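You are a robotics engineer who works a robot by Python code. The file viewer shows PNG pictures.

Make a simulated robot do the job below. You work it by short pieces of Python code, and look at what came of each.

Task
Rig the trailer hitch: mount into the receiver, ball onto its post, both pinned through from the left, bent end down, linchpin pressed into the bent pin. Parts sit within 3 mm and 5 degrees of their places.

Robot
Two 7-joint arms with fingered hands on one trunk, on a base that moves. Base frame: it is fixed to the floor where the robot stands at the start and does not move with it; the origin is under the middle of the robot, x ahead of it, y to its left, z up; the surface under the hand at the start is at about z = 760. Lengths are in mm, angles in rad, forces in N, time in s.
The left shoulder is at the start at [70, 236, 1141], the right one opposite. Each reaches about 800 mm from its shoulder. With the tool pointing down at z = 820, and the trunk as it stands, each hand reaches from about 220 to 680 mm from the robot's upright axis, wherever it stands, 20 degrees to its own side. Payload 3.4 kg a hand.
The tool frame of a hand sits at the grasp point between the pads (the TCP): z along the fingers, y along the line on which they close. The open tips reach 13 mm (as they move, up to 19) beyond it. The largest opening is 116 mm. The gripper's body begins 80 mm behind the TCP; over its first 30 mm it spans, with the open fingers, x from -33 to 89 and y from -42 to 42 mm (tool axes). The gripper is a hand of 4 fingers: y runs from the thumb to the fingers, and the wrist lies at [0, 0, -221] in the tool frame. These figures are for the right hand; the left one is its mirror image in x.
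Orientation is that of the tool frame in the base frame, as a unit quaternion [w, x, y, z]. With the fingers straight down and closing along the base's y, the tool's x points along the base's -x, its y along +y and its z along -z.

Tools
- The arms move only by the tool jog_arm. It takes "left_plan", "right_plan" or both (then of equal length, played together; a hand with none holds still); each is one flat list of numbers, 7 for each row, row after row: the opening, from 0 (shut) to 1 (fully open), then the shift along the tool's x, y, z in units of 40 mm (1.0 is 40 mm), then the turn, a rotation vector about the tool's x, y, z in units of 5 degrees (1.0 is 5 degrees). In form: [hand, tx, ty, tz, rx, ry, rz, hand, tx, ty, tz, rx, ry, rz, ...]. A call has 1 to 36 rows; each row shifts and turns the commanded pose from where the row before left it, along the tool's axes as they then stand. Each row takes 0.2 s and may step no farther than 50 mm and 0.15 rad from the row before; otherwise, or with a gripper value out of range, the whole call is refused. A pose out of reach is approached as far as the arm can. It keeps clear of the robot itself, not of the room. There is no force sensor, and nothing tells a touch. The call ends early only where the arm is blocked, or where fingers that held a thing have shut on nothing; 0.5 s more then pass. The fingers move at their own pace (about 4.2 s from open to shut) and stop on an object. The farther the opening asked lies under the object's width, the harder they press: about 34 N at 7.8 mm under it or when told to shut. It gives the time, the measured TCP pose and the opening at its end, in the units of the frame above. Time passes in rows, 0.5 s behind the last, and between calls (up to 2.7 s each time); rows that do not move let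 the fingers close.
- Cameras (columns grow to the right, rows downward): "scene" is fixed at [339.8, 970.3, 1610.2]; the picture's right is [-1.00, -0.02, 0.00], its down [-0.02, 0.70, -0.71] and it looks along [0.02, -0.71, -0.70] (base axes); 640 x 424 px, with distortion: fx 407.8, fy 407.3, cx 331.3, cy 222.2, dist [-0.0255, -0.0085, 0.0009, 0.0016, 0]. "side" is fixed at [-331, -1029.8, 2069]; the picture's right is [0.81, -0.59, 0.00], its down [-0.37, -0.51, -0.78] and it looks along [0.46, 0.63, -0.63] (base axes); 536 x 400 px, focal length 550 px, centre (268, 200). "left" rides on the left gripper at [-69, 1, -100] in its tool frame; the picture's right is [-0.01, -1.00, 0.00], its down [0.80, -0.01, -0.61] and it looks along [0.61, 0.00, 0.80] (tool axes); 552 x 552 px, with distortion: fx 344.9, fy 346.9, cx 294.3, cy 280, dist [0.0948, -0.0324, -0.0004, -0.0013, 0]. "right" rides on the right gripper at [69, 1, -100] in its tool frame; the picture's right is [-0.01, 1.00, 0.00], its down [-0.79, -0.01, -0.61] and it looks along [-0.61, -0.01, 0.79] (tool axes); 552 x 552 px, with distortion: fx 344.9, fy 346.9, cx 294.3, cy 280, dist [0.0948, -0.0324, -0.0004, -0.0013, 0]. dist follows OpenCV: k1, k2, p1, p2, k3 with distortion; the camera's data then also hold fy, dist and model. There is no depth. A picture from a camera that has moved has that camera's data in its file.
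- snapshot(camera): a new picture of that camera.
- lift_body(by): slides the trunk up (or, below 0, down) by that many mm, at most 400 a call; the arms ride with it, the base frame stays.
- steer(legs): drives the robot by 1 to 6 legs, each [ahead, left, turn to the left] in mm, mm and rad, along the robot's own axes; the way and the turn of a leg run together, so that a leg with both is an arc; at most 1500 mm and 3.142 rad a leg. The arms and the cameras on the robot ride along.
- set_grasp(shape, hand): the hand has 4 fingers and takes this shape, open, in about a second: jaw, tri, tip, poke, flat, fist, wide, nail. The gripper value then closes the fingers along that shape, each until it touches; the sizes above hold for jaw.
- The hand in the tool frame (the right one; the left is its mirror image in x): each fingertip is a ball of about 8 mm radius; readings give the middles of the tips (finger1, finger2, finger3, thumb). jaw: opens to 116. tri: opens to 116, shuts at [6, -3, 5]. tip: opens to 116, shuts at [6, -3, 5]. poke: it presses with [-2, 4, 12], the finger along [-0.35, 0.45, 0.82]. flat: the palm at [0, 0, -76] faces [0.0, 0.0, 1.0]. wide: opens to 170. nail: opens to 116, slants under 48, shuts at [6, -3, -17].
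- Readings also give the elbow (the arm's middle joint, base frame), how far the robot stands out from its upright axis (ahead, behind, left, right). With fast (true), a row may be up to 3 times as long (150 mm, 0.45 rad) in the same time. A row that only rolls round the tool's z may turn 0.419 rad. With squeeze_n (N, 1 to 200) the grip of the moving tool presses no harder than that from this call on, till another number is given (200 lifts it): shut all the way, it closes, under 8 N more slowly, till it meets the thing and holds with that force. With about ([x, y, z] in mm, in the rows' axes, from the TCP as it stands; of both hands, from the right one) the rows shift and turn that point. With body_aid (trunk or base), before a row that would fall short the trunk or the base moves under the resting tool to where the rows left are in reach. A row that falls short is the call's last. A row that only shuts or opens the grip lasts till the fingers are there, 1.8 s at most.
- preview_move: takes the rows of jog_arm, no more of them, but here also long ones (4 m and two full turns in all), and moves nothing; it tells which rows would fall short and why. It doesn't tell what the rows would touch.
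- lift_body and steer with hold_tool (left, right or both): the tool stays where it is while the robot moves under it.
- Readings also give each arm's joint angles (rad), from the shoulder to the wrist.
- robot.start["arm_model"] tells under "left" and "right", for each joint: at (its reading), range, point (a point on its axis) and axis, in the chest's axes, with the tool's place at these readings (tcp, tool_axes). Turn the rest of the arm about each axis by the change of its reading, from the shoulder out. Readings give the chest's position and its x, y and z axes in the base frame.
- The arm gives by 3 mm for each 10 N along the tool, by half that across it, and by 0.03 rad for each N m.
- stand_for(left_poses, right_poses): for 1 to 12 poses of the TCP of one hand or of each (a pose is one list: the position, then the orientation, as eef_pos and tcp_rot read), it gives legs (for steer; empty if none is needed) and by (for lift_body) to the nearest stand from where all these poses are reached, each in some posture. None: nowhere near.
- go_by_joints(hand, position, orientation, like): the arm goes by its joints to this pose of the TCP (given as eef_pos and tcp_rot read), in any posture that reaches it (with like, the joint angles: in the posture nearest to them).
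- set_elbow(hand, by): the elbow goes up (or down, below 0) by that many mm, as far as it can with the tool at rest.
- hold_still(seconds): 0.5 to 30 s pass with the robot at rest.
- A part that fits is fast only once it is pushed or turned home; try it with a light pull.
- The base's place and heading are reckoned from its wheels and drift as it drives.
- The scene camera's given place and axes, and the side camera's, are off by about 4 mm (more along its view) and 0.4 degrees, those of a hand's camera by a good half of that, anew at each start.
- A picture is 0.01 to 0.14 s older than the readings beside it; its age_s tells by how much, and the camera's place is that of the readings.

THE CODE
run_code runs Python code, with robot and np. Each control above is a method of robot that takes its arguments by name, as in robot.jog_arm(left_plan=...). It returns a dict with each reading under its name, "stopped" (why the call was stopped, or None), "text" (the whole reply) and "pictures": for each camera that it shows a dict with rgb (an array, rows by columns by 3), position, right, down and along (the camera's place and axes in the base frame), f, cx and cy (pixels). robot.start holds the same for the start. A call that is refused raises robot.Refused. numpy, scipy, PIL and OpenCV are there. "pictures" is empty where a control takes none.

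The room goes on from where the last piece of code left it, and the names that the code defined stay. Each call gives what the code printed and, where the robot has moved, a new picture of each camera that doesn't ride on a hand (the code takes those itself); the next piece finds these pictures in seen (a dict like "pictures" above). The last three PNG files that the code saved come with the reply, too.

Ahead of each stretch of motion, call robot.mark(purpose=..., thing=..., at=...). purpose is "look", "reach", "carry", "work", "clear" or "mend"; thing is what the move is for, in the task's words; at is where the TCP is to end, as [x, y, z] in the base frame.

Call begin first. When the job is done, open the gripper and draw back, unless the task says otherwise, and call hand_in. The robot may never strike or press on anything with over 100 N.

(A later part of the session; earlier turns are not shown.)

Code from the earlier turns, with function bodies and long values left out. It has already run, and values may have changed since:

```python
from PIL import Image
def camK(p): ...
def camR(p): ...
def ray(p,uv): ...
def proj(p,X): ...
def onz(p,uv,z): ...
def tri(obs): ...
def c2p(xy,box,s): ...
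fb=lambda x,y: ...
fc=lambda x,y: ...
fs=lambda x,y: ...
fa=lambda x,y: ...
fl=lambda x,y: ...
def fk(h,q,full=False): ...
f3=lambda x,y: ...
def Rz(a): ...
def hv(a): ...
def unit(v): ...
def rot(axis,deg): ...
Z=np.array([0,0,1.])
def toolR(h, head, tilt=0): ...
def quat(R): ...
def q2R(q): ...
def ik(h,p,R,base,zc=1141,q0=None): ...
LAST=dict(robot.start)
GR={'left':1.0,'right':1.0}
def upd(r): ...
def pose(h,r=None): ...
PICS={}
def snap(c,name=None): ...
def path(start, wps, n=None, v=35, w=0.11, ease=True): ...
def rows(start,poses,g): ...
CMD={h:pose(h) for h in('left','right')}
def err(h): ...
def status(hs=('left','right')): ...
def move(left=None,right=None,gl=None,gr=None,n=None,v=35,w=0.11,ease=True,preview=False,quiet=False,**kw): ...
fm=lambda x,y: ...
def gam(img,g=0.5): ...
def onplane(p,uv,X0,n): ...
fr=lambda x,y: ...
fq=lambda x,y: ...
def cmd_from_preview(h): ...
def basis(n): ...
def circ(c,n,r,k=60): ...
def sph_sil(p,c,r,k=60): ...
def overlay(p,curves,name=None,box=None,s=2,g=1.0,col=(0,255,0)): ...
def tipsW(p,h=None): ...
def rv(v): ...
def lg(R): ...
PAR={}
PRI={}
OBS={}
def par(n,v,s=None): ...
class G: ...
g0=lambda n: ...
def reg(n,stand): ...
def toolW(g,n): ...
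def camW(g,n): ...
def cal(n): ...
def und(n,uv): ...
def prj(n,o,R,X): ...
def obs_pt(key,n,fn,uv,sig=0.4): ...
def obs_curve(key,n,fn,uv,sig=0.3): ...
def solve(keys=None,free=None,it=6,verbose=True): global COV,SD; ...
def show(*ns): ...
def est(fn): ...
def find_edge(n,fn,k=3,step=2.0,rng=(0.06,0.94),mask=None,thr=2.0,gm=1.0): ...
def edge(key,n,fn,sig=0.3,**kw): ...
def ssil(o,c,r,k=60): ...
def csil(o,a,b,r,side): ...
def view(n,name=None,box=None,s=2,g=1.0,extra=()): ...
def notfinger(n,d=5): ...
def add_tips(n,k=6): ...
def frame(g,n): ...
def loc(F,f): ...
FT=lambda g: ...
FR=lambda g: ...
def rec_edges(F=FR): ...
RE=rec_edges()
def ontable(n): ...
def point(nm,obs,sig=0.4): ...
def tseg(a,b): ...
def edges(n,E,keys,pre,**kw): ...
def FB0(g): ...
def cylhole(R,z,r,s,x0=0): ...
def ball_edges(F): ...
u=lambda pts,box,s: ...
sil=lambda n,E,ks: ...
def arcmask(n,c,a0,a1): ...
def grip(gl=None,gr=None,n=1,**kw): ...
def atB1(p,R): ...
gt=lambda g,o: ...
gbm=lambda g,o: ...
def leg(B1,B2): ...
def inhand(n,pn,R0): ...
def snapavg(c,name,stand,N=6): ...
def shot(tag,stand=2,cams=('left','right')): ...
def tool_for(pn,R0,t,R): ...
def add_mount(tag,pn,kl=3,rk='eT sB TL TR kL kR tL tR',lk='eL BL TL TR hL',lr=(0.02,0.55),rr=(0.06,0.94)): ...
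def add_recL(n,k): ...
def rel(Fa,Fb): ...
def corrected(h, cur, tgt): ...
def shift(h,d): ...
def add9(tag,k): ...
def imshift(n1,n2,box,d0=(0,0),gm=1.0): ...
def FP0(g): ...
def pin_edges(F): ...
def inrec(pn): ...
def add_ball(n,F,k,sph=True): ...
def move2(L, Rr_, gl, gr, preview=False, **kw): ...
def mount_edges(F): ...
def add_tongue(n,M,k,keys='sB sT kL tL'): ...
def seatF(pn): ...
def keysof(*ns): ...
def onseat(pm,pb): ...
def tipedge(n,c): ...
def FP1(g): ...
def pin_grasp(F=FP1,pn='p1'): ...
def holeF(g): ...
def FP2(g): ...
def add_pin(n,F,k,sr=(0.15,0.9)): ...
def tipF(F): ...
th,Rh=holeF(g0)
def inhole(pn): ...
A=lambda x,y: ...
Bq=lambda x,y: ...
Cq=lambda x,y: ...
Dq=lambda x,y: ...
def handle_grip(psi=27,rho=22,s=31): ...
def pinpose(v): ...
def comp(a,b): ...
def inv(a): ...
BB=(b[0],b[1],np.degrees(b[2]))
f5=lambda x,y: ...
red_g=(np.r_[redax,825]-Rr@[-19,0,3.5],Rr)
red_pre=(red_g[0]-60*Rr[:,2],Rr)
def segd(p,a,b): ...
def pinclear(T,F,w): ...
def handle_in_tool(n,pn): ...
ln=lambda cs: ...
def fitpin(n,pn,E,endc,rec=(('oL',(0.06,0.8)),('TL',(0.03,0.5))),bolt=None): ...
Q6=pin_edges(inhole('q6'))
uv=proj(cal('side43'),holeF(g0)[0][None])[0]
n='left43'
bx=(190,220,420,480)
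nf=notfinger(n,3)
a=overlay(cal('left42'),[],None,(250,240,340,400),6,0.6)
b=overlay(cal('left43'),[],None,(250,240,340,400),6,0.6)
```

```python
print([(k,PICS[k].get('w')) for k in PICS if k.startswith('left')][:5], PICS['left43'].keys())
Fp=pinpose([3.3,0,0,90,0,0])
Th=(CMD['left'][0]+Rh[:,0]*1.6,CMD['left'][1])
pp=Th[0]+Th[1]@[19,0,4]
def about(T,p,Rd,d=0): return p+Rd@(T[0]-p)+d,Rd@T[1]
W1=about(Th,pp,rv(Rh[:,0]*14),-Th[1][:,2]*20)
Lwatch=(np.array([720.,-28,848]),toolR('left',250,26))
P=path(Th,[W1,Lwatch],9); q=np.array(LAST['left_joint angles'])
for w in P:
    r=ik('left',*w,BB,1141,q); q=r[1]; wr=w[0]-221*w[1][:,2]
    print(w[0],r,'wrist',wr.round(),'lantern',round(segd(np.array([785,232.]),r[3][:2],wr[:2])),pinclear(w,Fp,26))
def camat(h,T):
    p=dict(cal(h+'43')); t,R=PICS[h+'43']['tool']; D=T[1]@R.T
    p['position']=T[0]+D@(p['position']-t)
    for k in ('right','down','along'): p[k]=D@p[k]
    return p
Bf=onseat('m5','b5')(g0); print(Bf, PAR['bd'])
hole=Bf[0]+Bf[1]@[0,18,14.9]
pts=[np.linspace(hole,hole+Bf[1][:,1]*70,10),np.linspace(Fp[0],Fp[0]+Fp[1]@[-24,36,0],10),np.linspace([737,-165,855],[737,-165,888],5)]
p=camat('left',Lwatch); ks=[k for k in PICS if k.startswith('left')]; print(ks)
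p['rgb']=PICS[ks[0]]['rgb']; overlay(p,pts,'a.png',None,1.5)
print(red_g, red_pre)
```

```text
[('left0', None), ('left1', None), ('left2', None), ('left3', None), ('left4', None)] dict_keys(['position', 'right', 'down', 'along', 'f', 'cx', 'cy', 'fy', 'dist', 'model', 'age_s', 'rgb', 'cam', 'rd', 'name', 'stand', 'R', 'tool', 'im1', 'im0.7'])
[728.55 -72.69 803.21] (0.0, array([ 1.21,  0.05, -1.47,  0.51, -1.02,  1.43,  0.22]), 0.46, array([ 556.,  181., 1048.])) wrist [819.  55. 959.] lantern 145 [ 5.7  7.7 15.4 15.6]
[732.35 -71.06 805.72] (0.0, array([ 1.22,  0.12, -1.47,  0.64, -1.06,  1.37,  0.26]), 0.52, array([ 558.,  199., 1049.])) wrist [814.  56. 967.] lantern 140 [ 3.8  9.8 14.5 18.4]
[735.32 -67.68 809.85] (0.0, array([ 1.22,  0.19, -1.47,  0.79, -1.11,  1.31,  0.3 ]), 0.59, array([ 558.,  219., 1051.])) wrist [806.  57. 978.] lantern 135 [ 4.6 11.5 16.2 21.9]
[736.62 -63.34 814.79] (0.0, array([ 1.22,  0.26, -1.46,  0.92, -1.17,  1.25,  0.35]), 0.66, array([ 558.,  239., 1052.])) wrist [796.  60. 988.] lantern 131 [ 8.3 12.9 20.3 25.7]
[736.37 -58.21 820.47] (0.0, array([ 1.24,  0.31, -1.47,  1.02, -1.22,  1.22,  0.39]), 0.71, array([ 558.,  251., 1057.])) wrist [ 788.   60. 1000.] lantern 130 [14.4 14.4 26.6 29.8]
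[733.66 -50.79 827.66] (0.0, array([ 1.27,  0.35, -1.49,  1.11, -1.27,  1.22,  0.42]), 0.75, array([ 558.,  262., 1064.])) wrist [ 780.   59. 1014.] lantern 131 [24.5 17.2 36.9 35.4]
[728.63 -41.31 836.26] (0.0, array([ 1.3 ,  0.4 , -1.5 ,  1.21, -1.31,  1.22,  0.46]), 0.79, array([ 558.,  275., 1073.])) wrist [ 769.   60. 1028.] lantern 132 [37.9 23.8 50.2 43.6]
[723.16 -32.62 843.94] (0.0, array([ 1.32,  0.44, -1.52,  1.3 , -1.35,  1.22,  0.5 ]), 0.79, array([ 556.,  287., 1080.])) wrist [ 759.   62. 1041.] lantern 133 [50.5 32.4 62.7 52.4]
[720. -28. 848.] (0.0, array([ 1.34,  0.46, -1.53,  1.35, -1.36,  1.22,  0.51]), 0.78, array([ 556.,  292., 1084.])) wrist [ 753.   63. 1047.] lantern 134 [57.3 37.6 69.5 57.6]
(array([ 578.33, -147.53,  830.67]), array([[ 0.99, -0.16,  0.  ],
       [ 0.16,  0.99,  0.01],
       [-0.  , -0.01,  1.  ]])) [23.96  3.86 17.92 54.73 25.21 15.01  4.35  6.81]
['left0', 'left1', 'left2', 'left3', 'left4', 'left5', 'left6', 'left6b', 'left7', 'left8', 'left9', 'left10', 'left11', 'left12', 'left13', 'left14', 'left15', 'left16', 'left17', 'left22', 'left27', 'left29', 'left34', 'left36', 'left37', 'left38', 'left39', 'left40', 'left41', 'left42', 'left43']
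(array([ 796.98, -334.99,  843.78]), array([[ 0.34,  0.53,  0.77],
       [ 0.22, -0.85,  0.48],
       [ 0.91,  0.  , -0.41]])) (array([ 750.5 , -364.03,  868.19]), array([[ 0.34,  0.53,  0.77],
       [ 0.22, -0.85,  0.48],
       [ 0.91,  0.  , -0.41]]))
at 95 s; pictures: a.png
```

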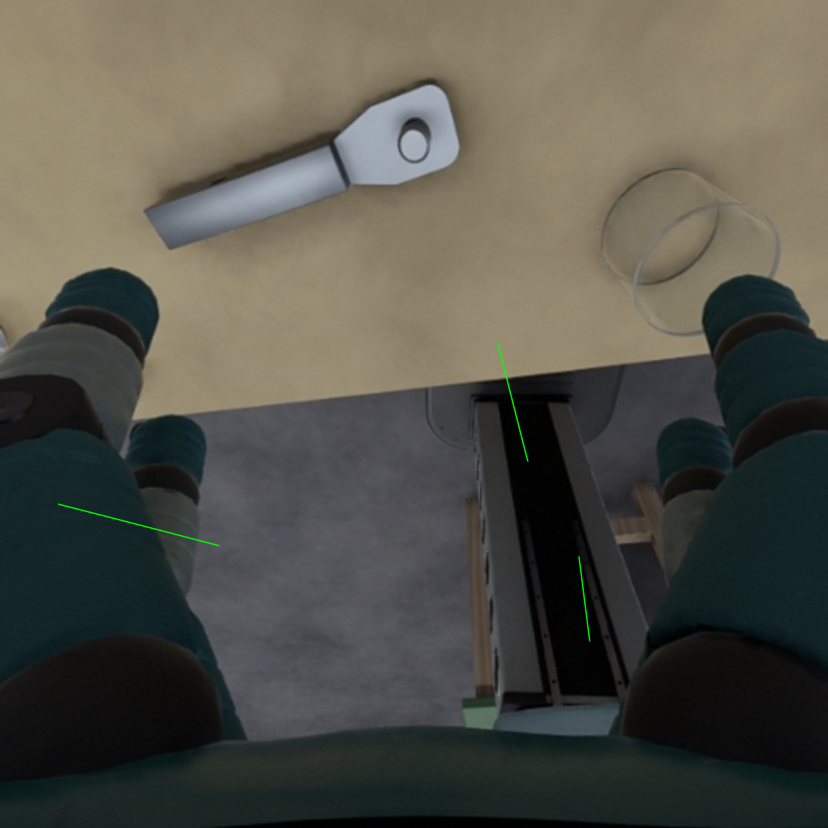

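```python
Lwatch=(np.array([728.,-25,850]),toolR('left',238,26))
W1=about(Th,pp,rv(Rh[:,0]*10),-Th[1][:,2]*20)
PL=path(CMD['left'],[Th],1)+[Th,Th,Th]+path(Th,[W1,Lwatch],10)
gl=[0,0,0.2,0.25]+[0.3,0.4,0.5,0.7]+[1]*6
for i,w in enumerate(PL[4:]): print(pinclear(w,Fp,20+5*i))
Rg=(red_g[0]-red_g[1][:,2]*0.5,red_g[1])
PR=path(CMD['right'],[Rg],14)
robot.mark(purpose='reach',thing='red pin for the ball',at=Rg[0].tolist())
r=upd(robot.set_grasp(shape='jaw',hand='right')); GR['right']=1.0; status()
move2(PL,PR,gl,0.28,preview=True)
```

```text
[ 3.7  3.7 14.5 13.4]
[ 6.1  8.8 17.2 19. ]
[11.6 14.5 22.7 26.1]
[20.3 17.6 30.9 31.6]
[29.8 20.8 40.  37.4]
[39.7 24.4 49.6 43.3]
[50.1 28.2 59.8 49.1]
[61.1 32.  70.4 54.3]
[70.7 35.1 79.6 58.2]
[76.6 36.6 85.1 60.2]
left pos [726.2 -71.1 803.6] err [0.32 0.36 1.33] rot err [ 0.18 -0.06 -0.28] w 1.0 q [ 1.2   0.03 -1.41  0.46 -1.07  1.48  0.2 ] elbow [ 548.6  173.8 1045.8]
right pos [ 750.5 -364.2  867.6] err [ 0.   -0.17 -0.59] rot err [ 0.28  0.19 -0.1 ] w 114.2 q [ 0.53  1.35 -0.97  1.73 -0.48  0.24 -3.03] elbow [ 301.3 -525.3 1080.4]
t 96.1 stopped None chest [213.1, -22.1, 1141.1]
14 every row is in reach
left fingertips at the last pose, as now bent (base frame): [[730.0, -7.0, 838.0], [709.0, -35.0, 854.0], [729.0, -48.0, 854.0], [741.0, -14.0, 838.0]]
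right fingertips at the last pose, as now bent (base frame): [[841.0, -384.0, 859.0], [828.0, -392.0, 824.0], [759.0, -282.0, 824.0], [773.0, -274.0, 859.0]]
at 96 s; pictures: scene, side
```

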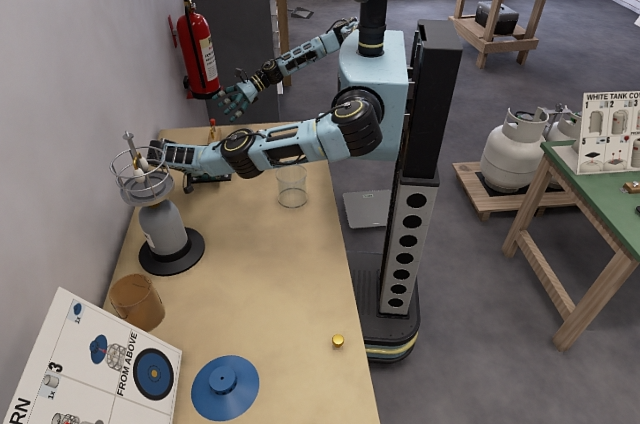

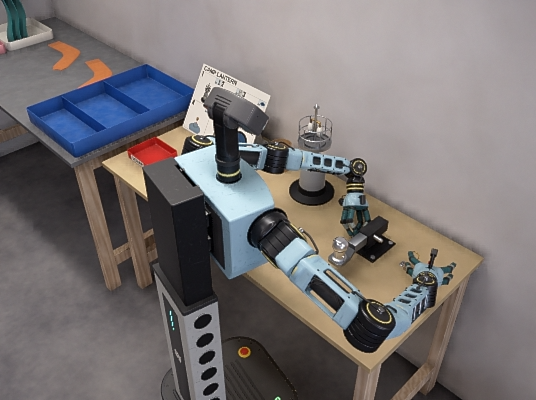

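```python
PL=[Th]*5+path(Th,[W1,Lwatch],10); gl=[0,0,0.2,0.22,0.25]+[0.3,0.4,0.5,0.7]+[1]*6
PR=path(CMD['right'],[Rg],15)
robot.mark(purpose='reach',thing='red pin for the ball (left hand lets go of the bent pin)',at=Rg[0].tolist())
move2(PL,PR,gl,0.26); print(LAST['right_fingertips'])
shot('44')
overlay(cal('left44'),ln(sil('left44',Q6,'h+1 h-1 end')+sil('left44',RE,'oL TL BL hL'))+[PAR[b][None] for b in ('bFL','bNL')],'a.png',None,2,0.7)
overlay(cal('right44'),[PAR[b][None] for b in ('redtop','redbase','lintop','linbase','ringc','bFR')],'b.png',None,2,0.8)
```

```text
left pos [727.3 -24.  850.3] err [-0.7  1.   0.3] rot err [ 0.17  0.1  -0.23] w 115.1 q [ 1.35  0.38 -1.51  1.17 -1.31  1.35  0.23] elbow [ 561.7  269.9 1086. ]
right pos [ 795.9 -334.9  843.2] err [-0.69  0.33 -0.78] rot err [ 0.28  0.19 -0.1 ] w 28.5 q [ 0.59  1.11 -0.95  1.56 -0.91  0.27 -2.71] elbow [ 341.4 -499.6 1032.5]
t 99.7 stopped None chest [213.2, -21.7, 1141.1]
[[18.8, 22.8, 4.8], [-18.8, 24.1, 5.1], [-18.9, -22.9, 4.8], [18.9, -22.5, 4.7]]
at 100 s; pictures: scene, side, a.png, b.png
```

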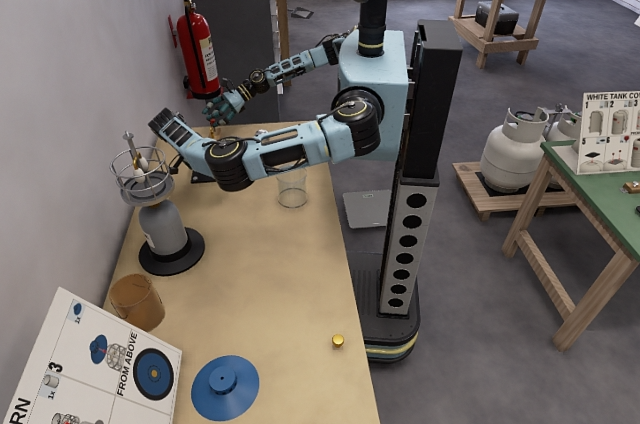

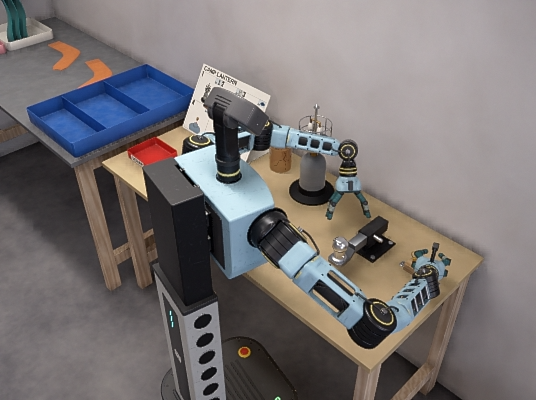

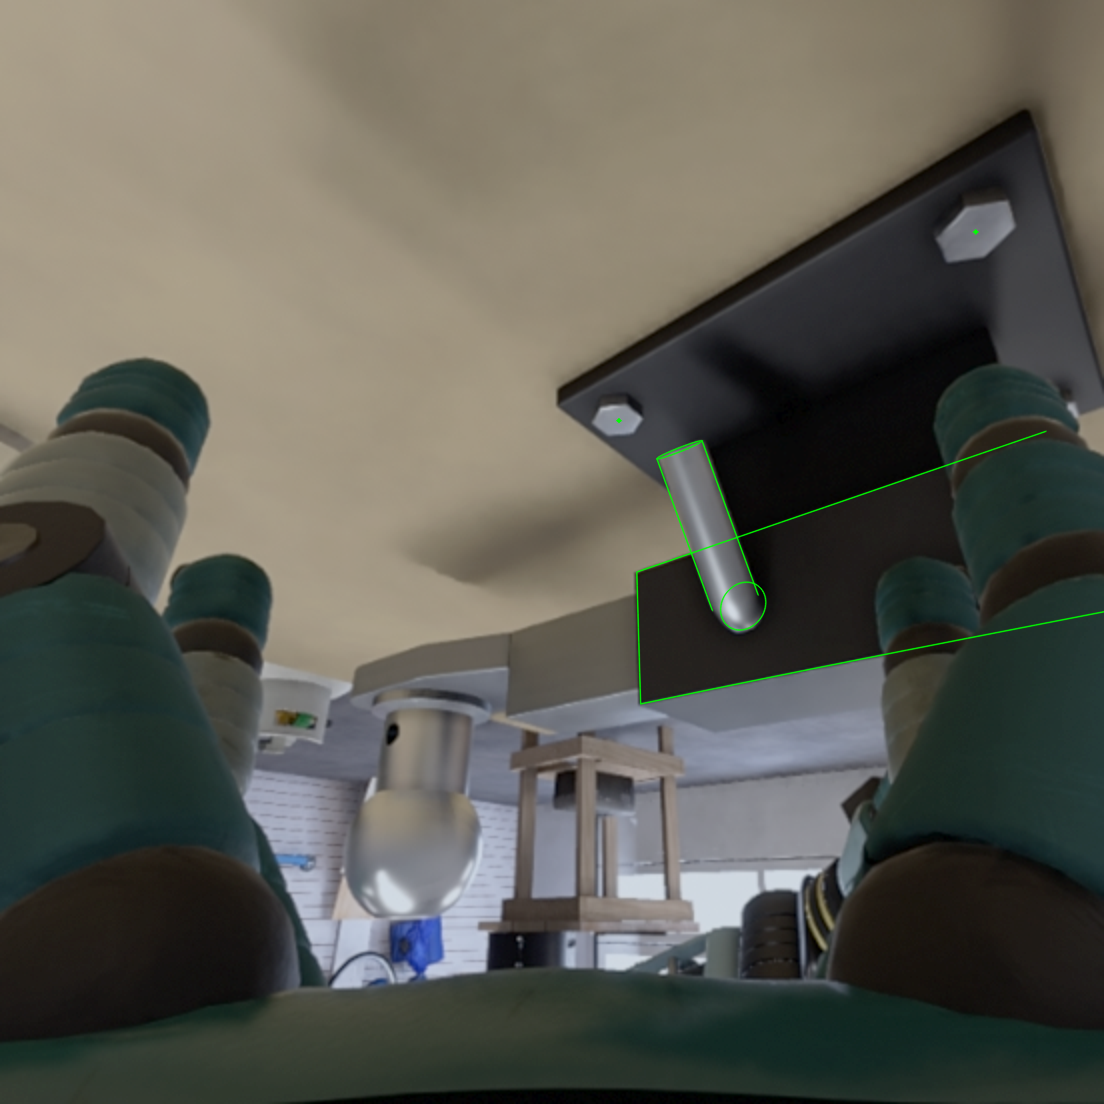

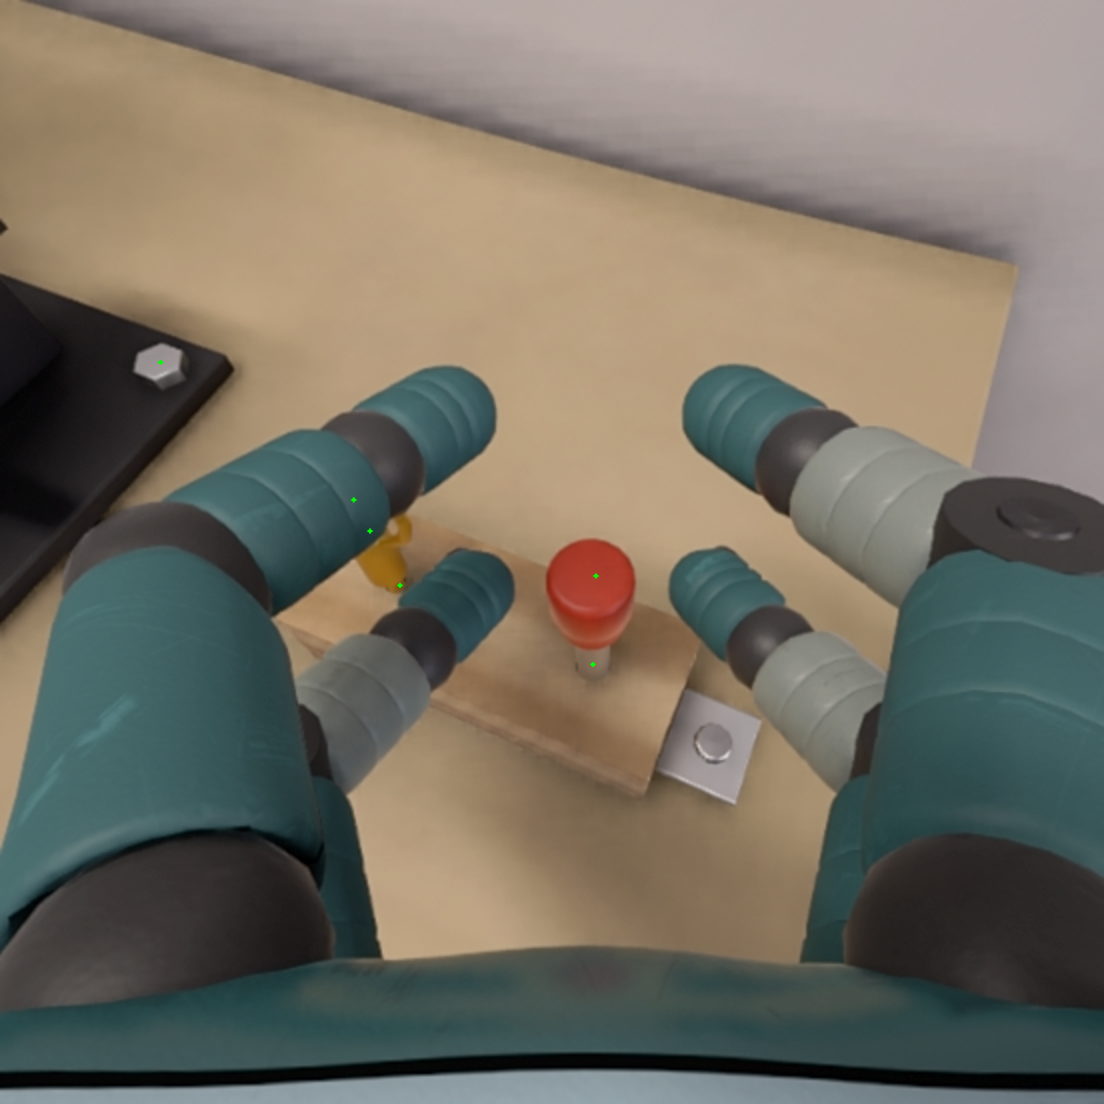

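```python
b1=(260,190,370,330); b2=(260,260,390,410)
a=overlay(cal('right42'),[],'a.png',b1,7,0.8); b=overlay(cal('right44'),[],'b.png',b2,7,0.8)
print([(k) for k in OBS if k[1] in('redtop','redbase','lintop','linbase','ringc')])
for b in ('redtop','redbase','lintop','linbase','ringc'): print(b,PAR[b])
```

```text
[('right0', 'redtop'), ('side0', 'redtop'), ('scene0', 'redtop'), ('left17', 'redtop'), ('right0', 'redbase'), ('left17', 'redbase'), ('right29', 'redbase'), ('right0', 'lintop'), ('left17', 'lintop'), ('right13', 'lintop'), ('right0', 'linbase'), ('left17', 'linbase'), ('right13', 'linbase'), ('right0', 'ringc'), ('left17', 'ringc'), ('right13', 'ringc')]
redtop [ 793.51 -337.72  832.01]
redbase [ 792.77 -337.05  785.41]
lintop [ 785.43 -282.79  811.75]
linbase [ 785.13 -282.83  784.87]
ringc [ 785.6  -283.08  824.37]
at 100 s; pictures: a.png, b.png
```

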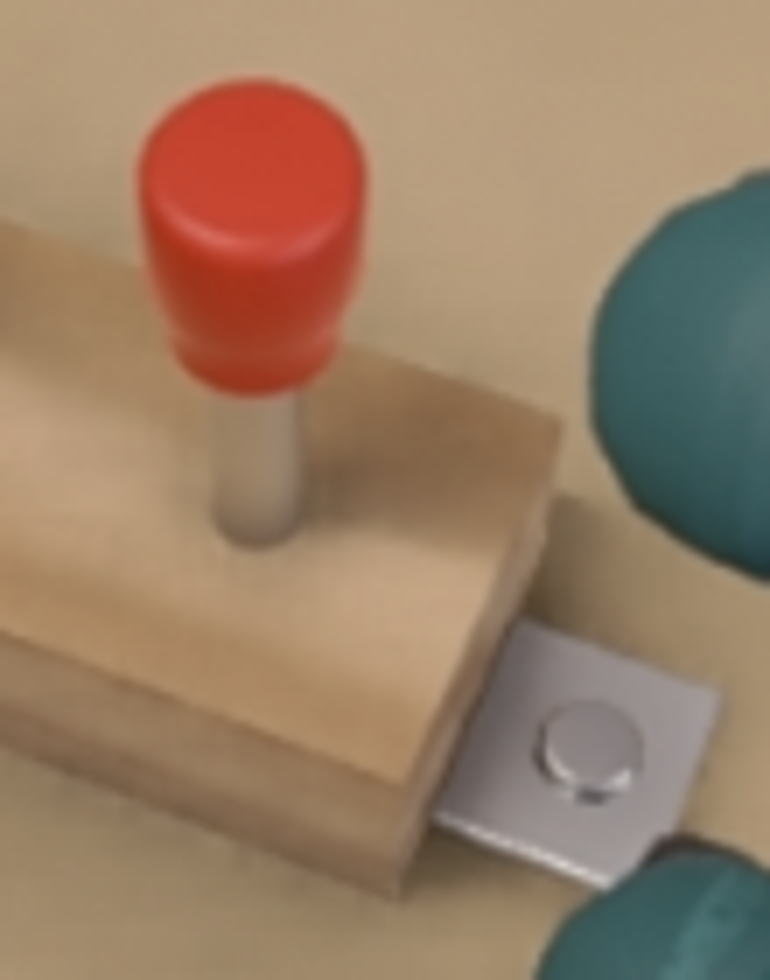

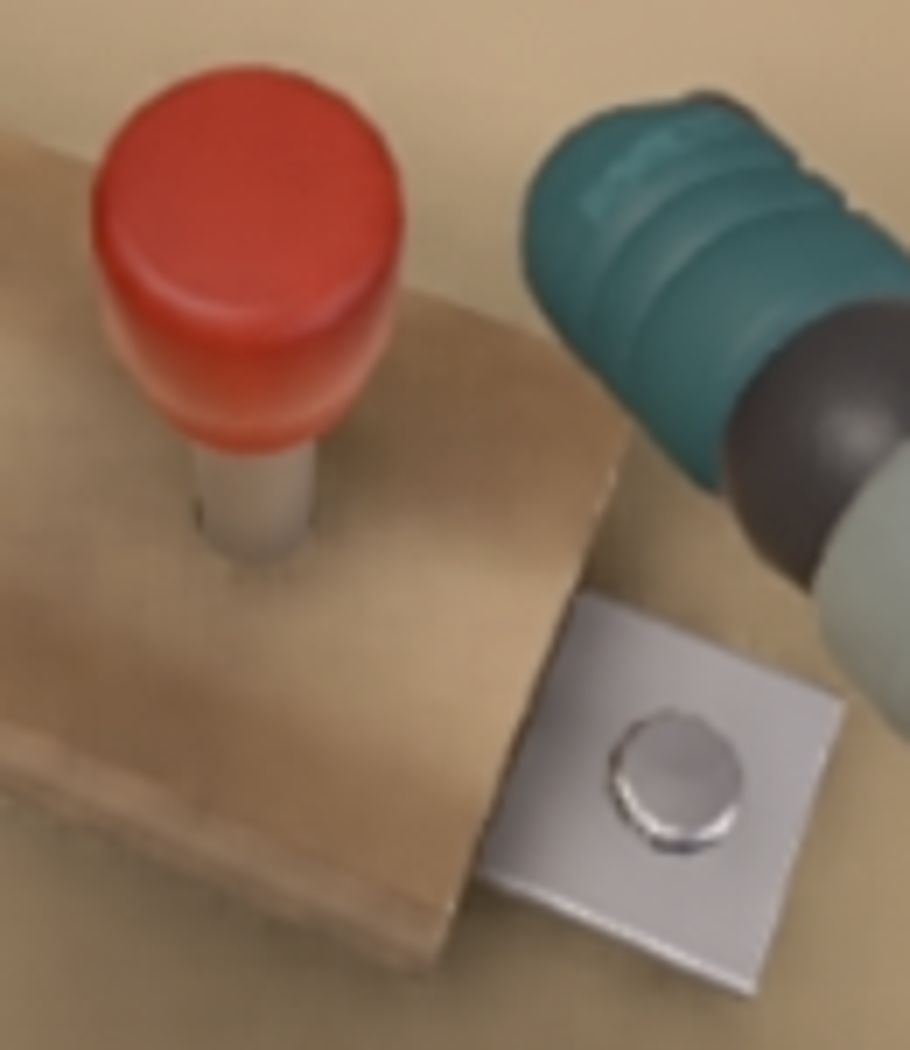

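```python
par('rd',[8,10,6.8,21,4,70],[1,0.01,1,3,0.5,5])
def red_edges(F):
    d=lambda g:g('rd'); E={}
    E['top']=loc(F,lambda g:circ([1.0,0,0],[1,0,0],d(g)[0])); E['col']=loc(F,lambda g:circ([d(g)[3]-0.5,0,0],[1,0,0],d(g)[2]))
    hd=loc(F,lambda g:[[1.5,0,0],[d(g)[1],0,0]]); sh=loc(F,lambda g:[[d(g)[3],0,0],[d(g)[5]-2,0,0]])
    for s in (1,-1):
        E['h%+d'%s]=lambda g,o,s=s:csil(o,*hd(g),d(g)[0],s); E['s%+d'%s]=lambda g,o,s=s:csil(o,*sh(g),d(g)[4],s)
    E['tb']=loc(F,lambda g:circ([d(g)[5]-2,0,0],[1,0,0],d(g)[4])); E['tip']=loc(F,lambda g:circ([d(g)[5],0,0],[1,0,0],d(g)[4]-1.2))
    return E
Rdown=np.array([-Z,hv(122+180),np.cross(-Z,hv(302))]).T
par('r0',[793.2,-337.5,832,0,0,0],[2,2,2,1e-4,1,1])
Fr0=lambda g:(g('r0')[:3],Rdown@rv(g('r0')[3:])); E0=red_edges(Fr0)
A,B='right42','right44'
obs_curve('top',A,E0['top'],u([(138,175),(160,120),(205,88),(252,78),(300,88),(345,120),(368,180)],b1,7),0.3)
obs_curve('top',B,E0['top'],u([(92,210),(115,135),(175,82),(248,65),(320,82),(378,135),(404,215)],b2,7),0.3)
obs_curve('col',A,E0['col'],u([(180,362),(210,388),(256,398),(300,388),(332,362)],b1,7),0.4)
obs_curve('col',B,E0['col'],u([(185,435),(215,450),(252,456),(290,449),(322,432)],b2,7),0.4)
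par('hold',[785.2],[0.5])
E0['base']=lambda g,o:loc(Fr0,lambda g:circ([g('r0')[2]-g('hold')[0],0,0],[1,0,0],g('rd')[4]))(g,o)
obs_curve('base',A,E0['base'],u([(214,515),(228,540),(258,549),(288,540),(304,512)],b1,7),0.5)
obs_curve('base',B,E0['base'],u([(200,515),(218,553),(257,566),(295,552),(314,515)],b2,7),0.5)
point('hscrew',[(A,u([(594,742)],b1,7)[0]),(B,u([(682,773)],b2,7)[0])],0.3)
point('htab',[(A,u([(722,695)],b1,7)[0]),(B,u([(846,705)],b2,7)[0])],0.4)
point('bFR',[(A,fl(233,304)),(B,fl(160,363))],0.5)
obs_pt('rt','left17',lambda g:g('r0')[:3],OBS[('left17','redtop')]['uv'][0],0.7); obs_pt('rt','right0',lambda g:g('r0')[:3],OBS[('right0','redtop')]['uv'][0],0.7)
ks=keysof(A,B)+[('left17','rt'),('right0','rt')]
solve(ks,['r0','rd','hold','hscrew','htab','v_'+A,'v_'+B])
for k in ['r0','rd','hold','hscrew','htab','v_'+A,'v_'+B]: print(k,PAR[k],SD[k])
def red_in_tool(n,F):
    t,R=toolW(g0,n); a=R.T@(F[0]-t); d=R.T@F[1][:,0]; s=(-18.9-a[0])/d[0]; print('s',s,'at',a+s*d,'dir',d)
red_in_tool(B,Fr0(g0))
view(A,'a.png',b1,7,0.8,extra=ln(sil(A,E0,'h+1 h-1 s+1 s-1'))); view(B,'b.png',b2,7,0.8,extra=ln(sil(B,E0,'h+1 h-1 s+1 s-1')))
```

```text
median rms 0.135 worst []
r0 [ 793.13 -337.24  832.73    0.     -0.33    0.13] [0.35 0.26 0.53 0.   0.56 0.21]
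rd [ 8.3  10.    6.83 20.55  4.06 70.  ] [0.1  0.01 0.31 0.76 0.18 5.  ]
hold [785.11] [0.47]
hscrew [ 798.7  -371.02  763.65] [0.58 0.23 1.43]
htab [ 809.99 -379.14  762.83] [0.81 0.25 1.81]
v_right42 [-0.38  0.37 -0.03  0.01  0.01  0.02] [0.22 0.21 0.24 0.05 0.05 0.05]
v_right44 [ 0.23 -0.25  0.07  0.01 -0.    0.  ] [0.2  0.2  0.24 0.05 0.05 0.05]
s 8.525114503677047 at [-18.9   -0.14   4.05] dir [-0.92  0.01  0.4 ]
at 100 s; pictures: a.png, b.png
```

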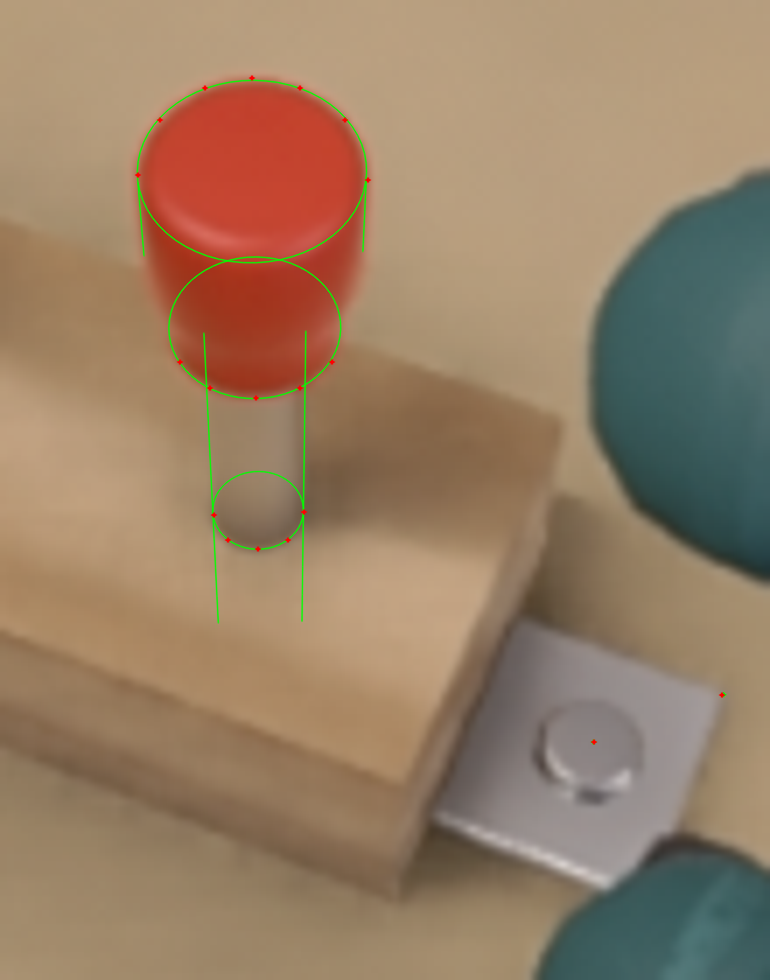

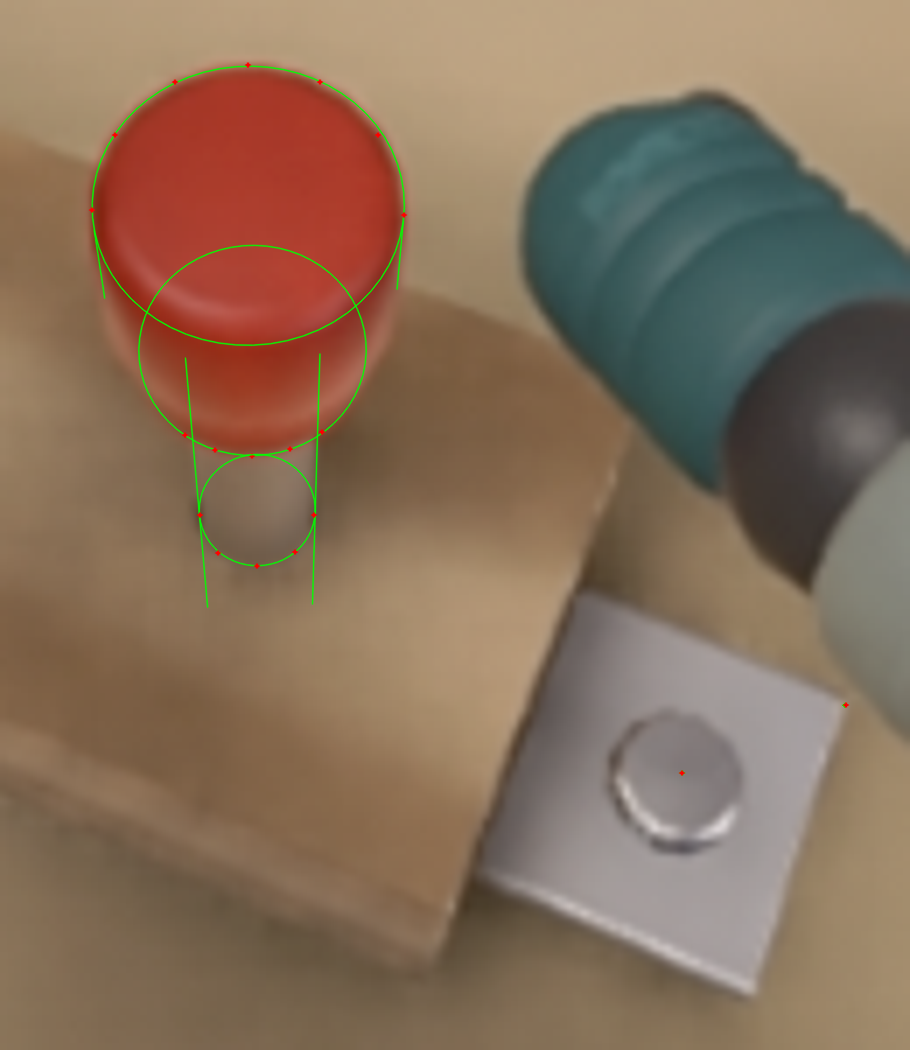

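```python
print(PAR['glass'])
t,R=toolW(g0,'left41')
for nm,uv in [('dipL',(448,462)),('pipL',(235,540)),('dipR',(690,462)),('pipR',(890,560)),('baseL',(120,1000)),('baseR',(1020,1000))]:
    print(nm,R.T@(np.ravel(onplane(cal('left41'),fl(*uv),t+R@[-19,0,0],R[:,0]))-t))
t,R=toolW(g0,'right44')
for nm,uv in [('dipL',(365,465)),('pipL',(160,570)),('dipR',(810,465)),('pipR',(1020,550))]:
    print(nm,R.T@(np.ravel(onplane(cal('right44'),fl(*uv),t+R@[19,0,0],R[:,0]))-t))
gl_=[circ([473,3,z],Z,48) for z in (759,858)]
shot('44',2,('scene','side'))
overlay(cal('scene44'),gl_,'a.png',(240,120,340,230),8)
```

```text
[472.43   3.31  47.49 856.75]
dipL [-19.    18.57 -11.39]
pipL [-19.   40.1 -30.7]
dipR [-19.   -15.86 -10.65]
pipR [-19.   -36.21 -33.58]
baseL [-19.    27.47 -78.75]
baseR [-19.   -27.96 -78.84]
dipL [ 19.   -32.28 -11.6 ]
pipL [ 19.   -48.98 -35.49]
dipR [ 19.    31.08 -12.34]
pipR [ 19.    49.97 -32.64]
at 100 s; pictures: a.png
```

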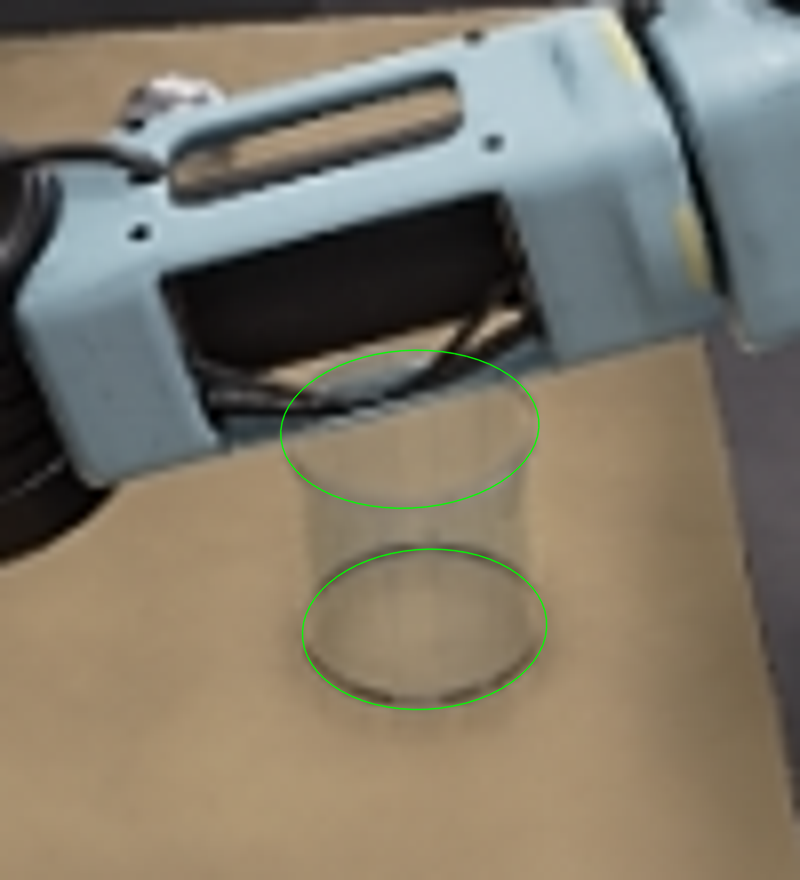

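```python
def handpts(h,T,wf=14,wb=0):
    # spheres along the fingers, palm and camera; wf/wb: opening of the pair far from / near to the camera
    sx=1 if h=='right' else -1; S=[]
    for x,w in ((-19*sx,wf),(19*sx,wb)):
        for s in (1,-1):
            K=np.array([[x,s*(8+w/2),4.7,8],[x,s*(18+w*0.47),-11.5,8.5],[x,s*(40+w*0.3),-33-w*0.04,12],[x,s*28,-80,13]])
            for a,b in zip(K[:-1],K[1:]): S+=list(np.linspace(a,b,5))
    for x in (-18,18):
        for y in (-27,0,27): S+=[[x,y,-95,15],[x,y,-115,15]]
    S+=[[69*sx,0,-105,22],[0,0,-150,38],[0,0,-185,38],[0,0,-221,48]]
    S=np.array(S); return S[:,:3]@T[1].T+T[0],S[:,3]
def dcyl(P,c,r,z0,z1):
    a=np.maximum(np.linalg.norm(P[:,:2]-c[:2],axis=1)-r,0); b=np.maximum(np.maximum(P[:,2]-z1,z0-P[:,2]),0); return np.hypot(a,b)
def dbox(P,F,lo,hi):
    q=(P-F[0])@F[1]; return np.linalg.norm(np.maximum(np.maximum(np.array(lo)-q,q-hi),0),axis=1)
def clear(T,wf=14,wb=0,extra=None):
    P,r=handpts('right',T,wf,wb)
    if extra is not None: P=np.vstack([P,extra[:,:3]@T[1].T+T[0]]); r=np.r_[r,extra[:,3]]
    PLh,rl=handpts('left',CMD['left'],116*GR['left'],116*GR['left']); wl=CMD['left'][0]-221*CMD['left'][1][:,2]
    fa=np.linspace(LAST['left_elbow'],wl,10); PLh=np.vstack([PLh,fa]); rl=np.r_[rl,[45]*10]
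    ball=np.minimum.reduce([np.linalg.norm(P-Bf[0]-[0,0,54.7],axis=1)-25.3,dcyl(P,Bf[0],18,830,880),dcyl(P,Bf[0],24.1,830,836),dcyl(P,Bf[0],28,815,830.5)])
    return {k:int(round(float((d-r).min()))) for k,d in dict(glass=dcyl(P,PAR['glass'],48,759,858),ball=ball,rec=dbox(P,FR(g0),[-85,-21,-70],[110,21,21]),table=P[:,2]-759,left=(np.linalg.norm(P[:,None]-PLh,axis=2)-rl).min(1)).items()}
print(FR(g0))
Sf=seatF('m5')(g0); print(Sf,Bf)
yb=unit(Sf[1][:,1]+Bf[1][:,1]); hole=Bf[0]+Bf[1]@[0,18,15.0]; print(yb,hole)
PIN=np.array([-18.9,0,4.5])
def red_ins(dist,tilt,roll,up=0):
    R=rv(yb*roll)@toolR('right',np.degrees(np.arctan2(-yb[1],-yb[0])),tilt); return hole+yb*dist+Z*up-R@PIN,R
for tilt,roll in [(24,0),(24,20),(24,25),(14,12),(10,10),(10,15),(5,10)]:
    print(tilt,roll,[clear(red_ins(d,tilt,roll)) for d in (72,12)])
pp=CMD['right'][0]+CMD['right'][1]@PIN
for tilt in (14,10):
    Rn=toolR('right',212,tilt-90); G=(pp-Rn@PIN,Rn)
    move(right=[G,(G[0]+Z*38,Rn)],preview=True); print(ik('right',*G,BB,1141,np.array(LAST['right_joint angles'])),ik('right',G[0]+Z*38,Rn,BB,1141,np.array(LAST['right_joint angles'])))
```

```text
(array([ 697.46, -131.83,  834.17]), array([[ 0.99, -0.14,  0.  ],
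       [ 0.14,  0.99,  0.  ],
       [ 0.  ,  0.  ,  1.  ]]))
(array([ 578.5 , -147.72,  830.67]), array([[ 0.99, -0.14,  0.  ],
       [ 0.14,  0.99,  0.01],
       [-0.  , -0.01,  1.  ]])) (array([ 578.33, -147.53,  830.67]), array([[ 0.99, -0.16,  0.  ],
       [ 0.16,  0.99,  0.01],
       [-0.  , -0.01,  1.  ]]))
[-0.15  0.99 -0.01] [ 575.57 -129.57  845.45]
24 0 [{'glass': -6, 'ball': 57, 'rec': 66, 'table': 62, 'left': 43}, {'glass': 35, 'ball': 5, 'rec': 12, 'table': 63, 'left': 60}]
24 20 [{'glass': 6, 'ball': 56, 'rec': 66, 'table': 60, 'left': 25}, {'glass': 42, 'ball': 2, 'rec': 10, 'table': 61, 'left': 43}]
24 25 [{'glass': 9, 'ball': 55, 'rec': 66, 'table': 60, 'left': 14}, {'glass': 45, 'ball': 1, 'rec': 10, 'table': 61, 'left': 36}]
14 12 [{'glass': 9, 'ball': 56, 'rec': 66, 'table': 67, 'left': 38}, {'glass': 46, 'ball': 3, 'rec': 7, 'table': 67, 'left': 59}]
10 10 [{'glass': 11, 'ball': 56, 'rec': 65, 'table': 70, 'left': 38}, {'glass': 48, 'ball': 3, 'rec': 7, 'table': 70, 'left': 61}]
10 15 [{'glass': 14, 'ball': 56, 'rec': 65, 'table': 69, 'left': 36}, {'glass': 51, 'ball': 3, 'rec': 6, 'table': 70, 'left': 59}]
5 10 [{'glass': 14, 'ball': 56, 'rec': 64, 'table': 73, 'left': 38}, {'glass': 52, 'ball': 3, 'rec': 5, 'table': 73, 'left': 63}]
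5 rows: every row is in reach
right fingertips at the last pose, as now bent (base frame): [[814.0, -352.0, 899.0], [806.0, -356.0, 863.0], [782.0, -317.0, 863.0], [789.0, -313.0, 899.0]]
(0.0, array([ 0.1 ,  0.62, -0.08,  1.49, -1.35,  0.65, -2.81]), 0.19, array([ 309., -419.,  922.])) (0.0, array([ 0.12,  0.8 , -0.18,  1.6 , -1.28,  0.54, -2.68]), 0.32, array([ 307., -454.,  952.]))
5 rows: every row is in reach
right fingertips at the last pose, as now bent (base frame): [[812.0, -353.0, 900.0], [806.0, -356.0, 863.0], [782.0, -317.0, 863.0], [787.0, -314.0, 900.0]]
(0.0, array([ 0.1 ,  0.4 ,  0.13,  1.46, -1.48,  0.82, -2.91]), 0.09, array([ 314., -372.,  895.])) (0.0, array([ 0.08,  0.61, -0.  ,  1.57, -1.36,  0.67, -2.78]), 0.22, array([ 305., -417.,  920.]))
at 100 s; pictures: scene, side
```

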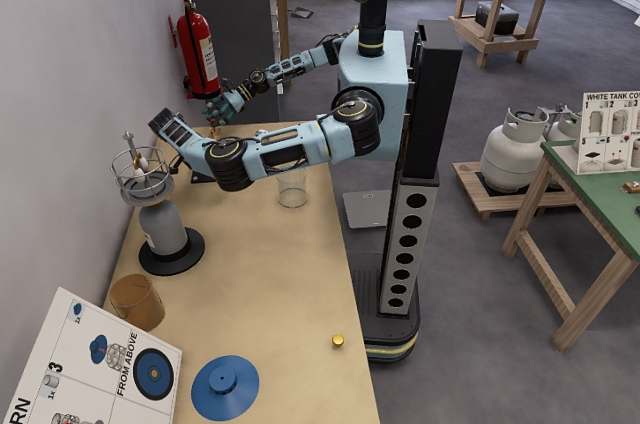

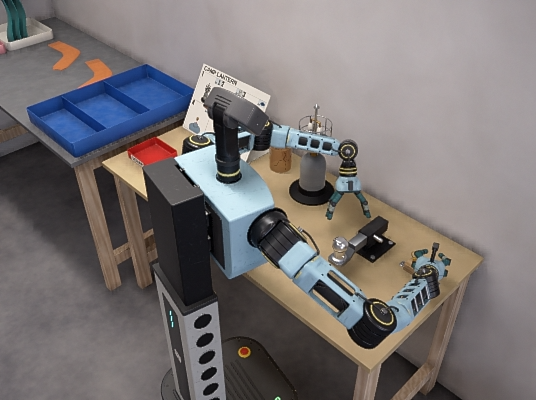

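```python
pp=CMD['right'][0]+CMD['right'][1]@[-18.9,0,4.05]+Z*0.5
Rn=toolR('right',212,-78); Gr=(pp-Rn@PIN,Rn)
robot.mark(purpose='reach',thing='red pin for the ball',at=Gr[0].tolist())
P=path(CMD['right'],[Gr],3)+[Gr]
pl=rows(CMD['right'],P,[0.24,0.21,0.21,0.0]); pl[-6:]=[0]*6
r=upd(robot.jog_arm(right_plan=pl,squeeze_n=15)); CMD['right']=Gr; GR['right']=0.0
status(['right']); print(LAST['right_fingertips'])
shot('45')
overlay(cal('right45'),ln(sil('right45',E0,'top col base h+1 h-1'))+[PAR[b][None] for b in ('lintop','linbase','ringc','bFR','hscrew')],'b.png',None,2,0.8)
```

```text
right pos [ 793.9 -338.1  844.7] err [ 1.09 -0.51 -0.29] rot err [-0.13  0.03 -0.14] w 2.5 q [ 0.15  0.8  -0.29  1.49 -0.98  0.48 -3.01] elbow [ 307.5 -454.8  949. ]
t 102.4 stopped None chest [213.1, -21.6, 1141.1]
[[19.2, 6.0, 3.7], [-18.9, 14.3, 4.6], [-19.2, -12.9, 5.5], [19.0, -5.6, 4.1]]
at 102 s; pictures: scene, side, b.png
```

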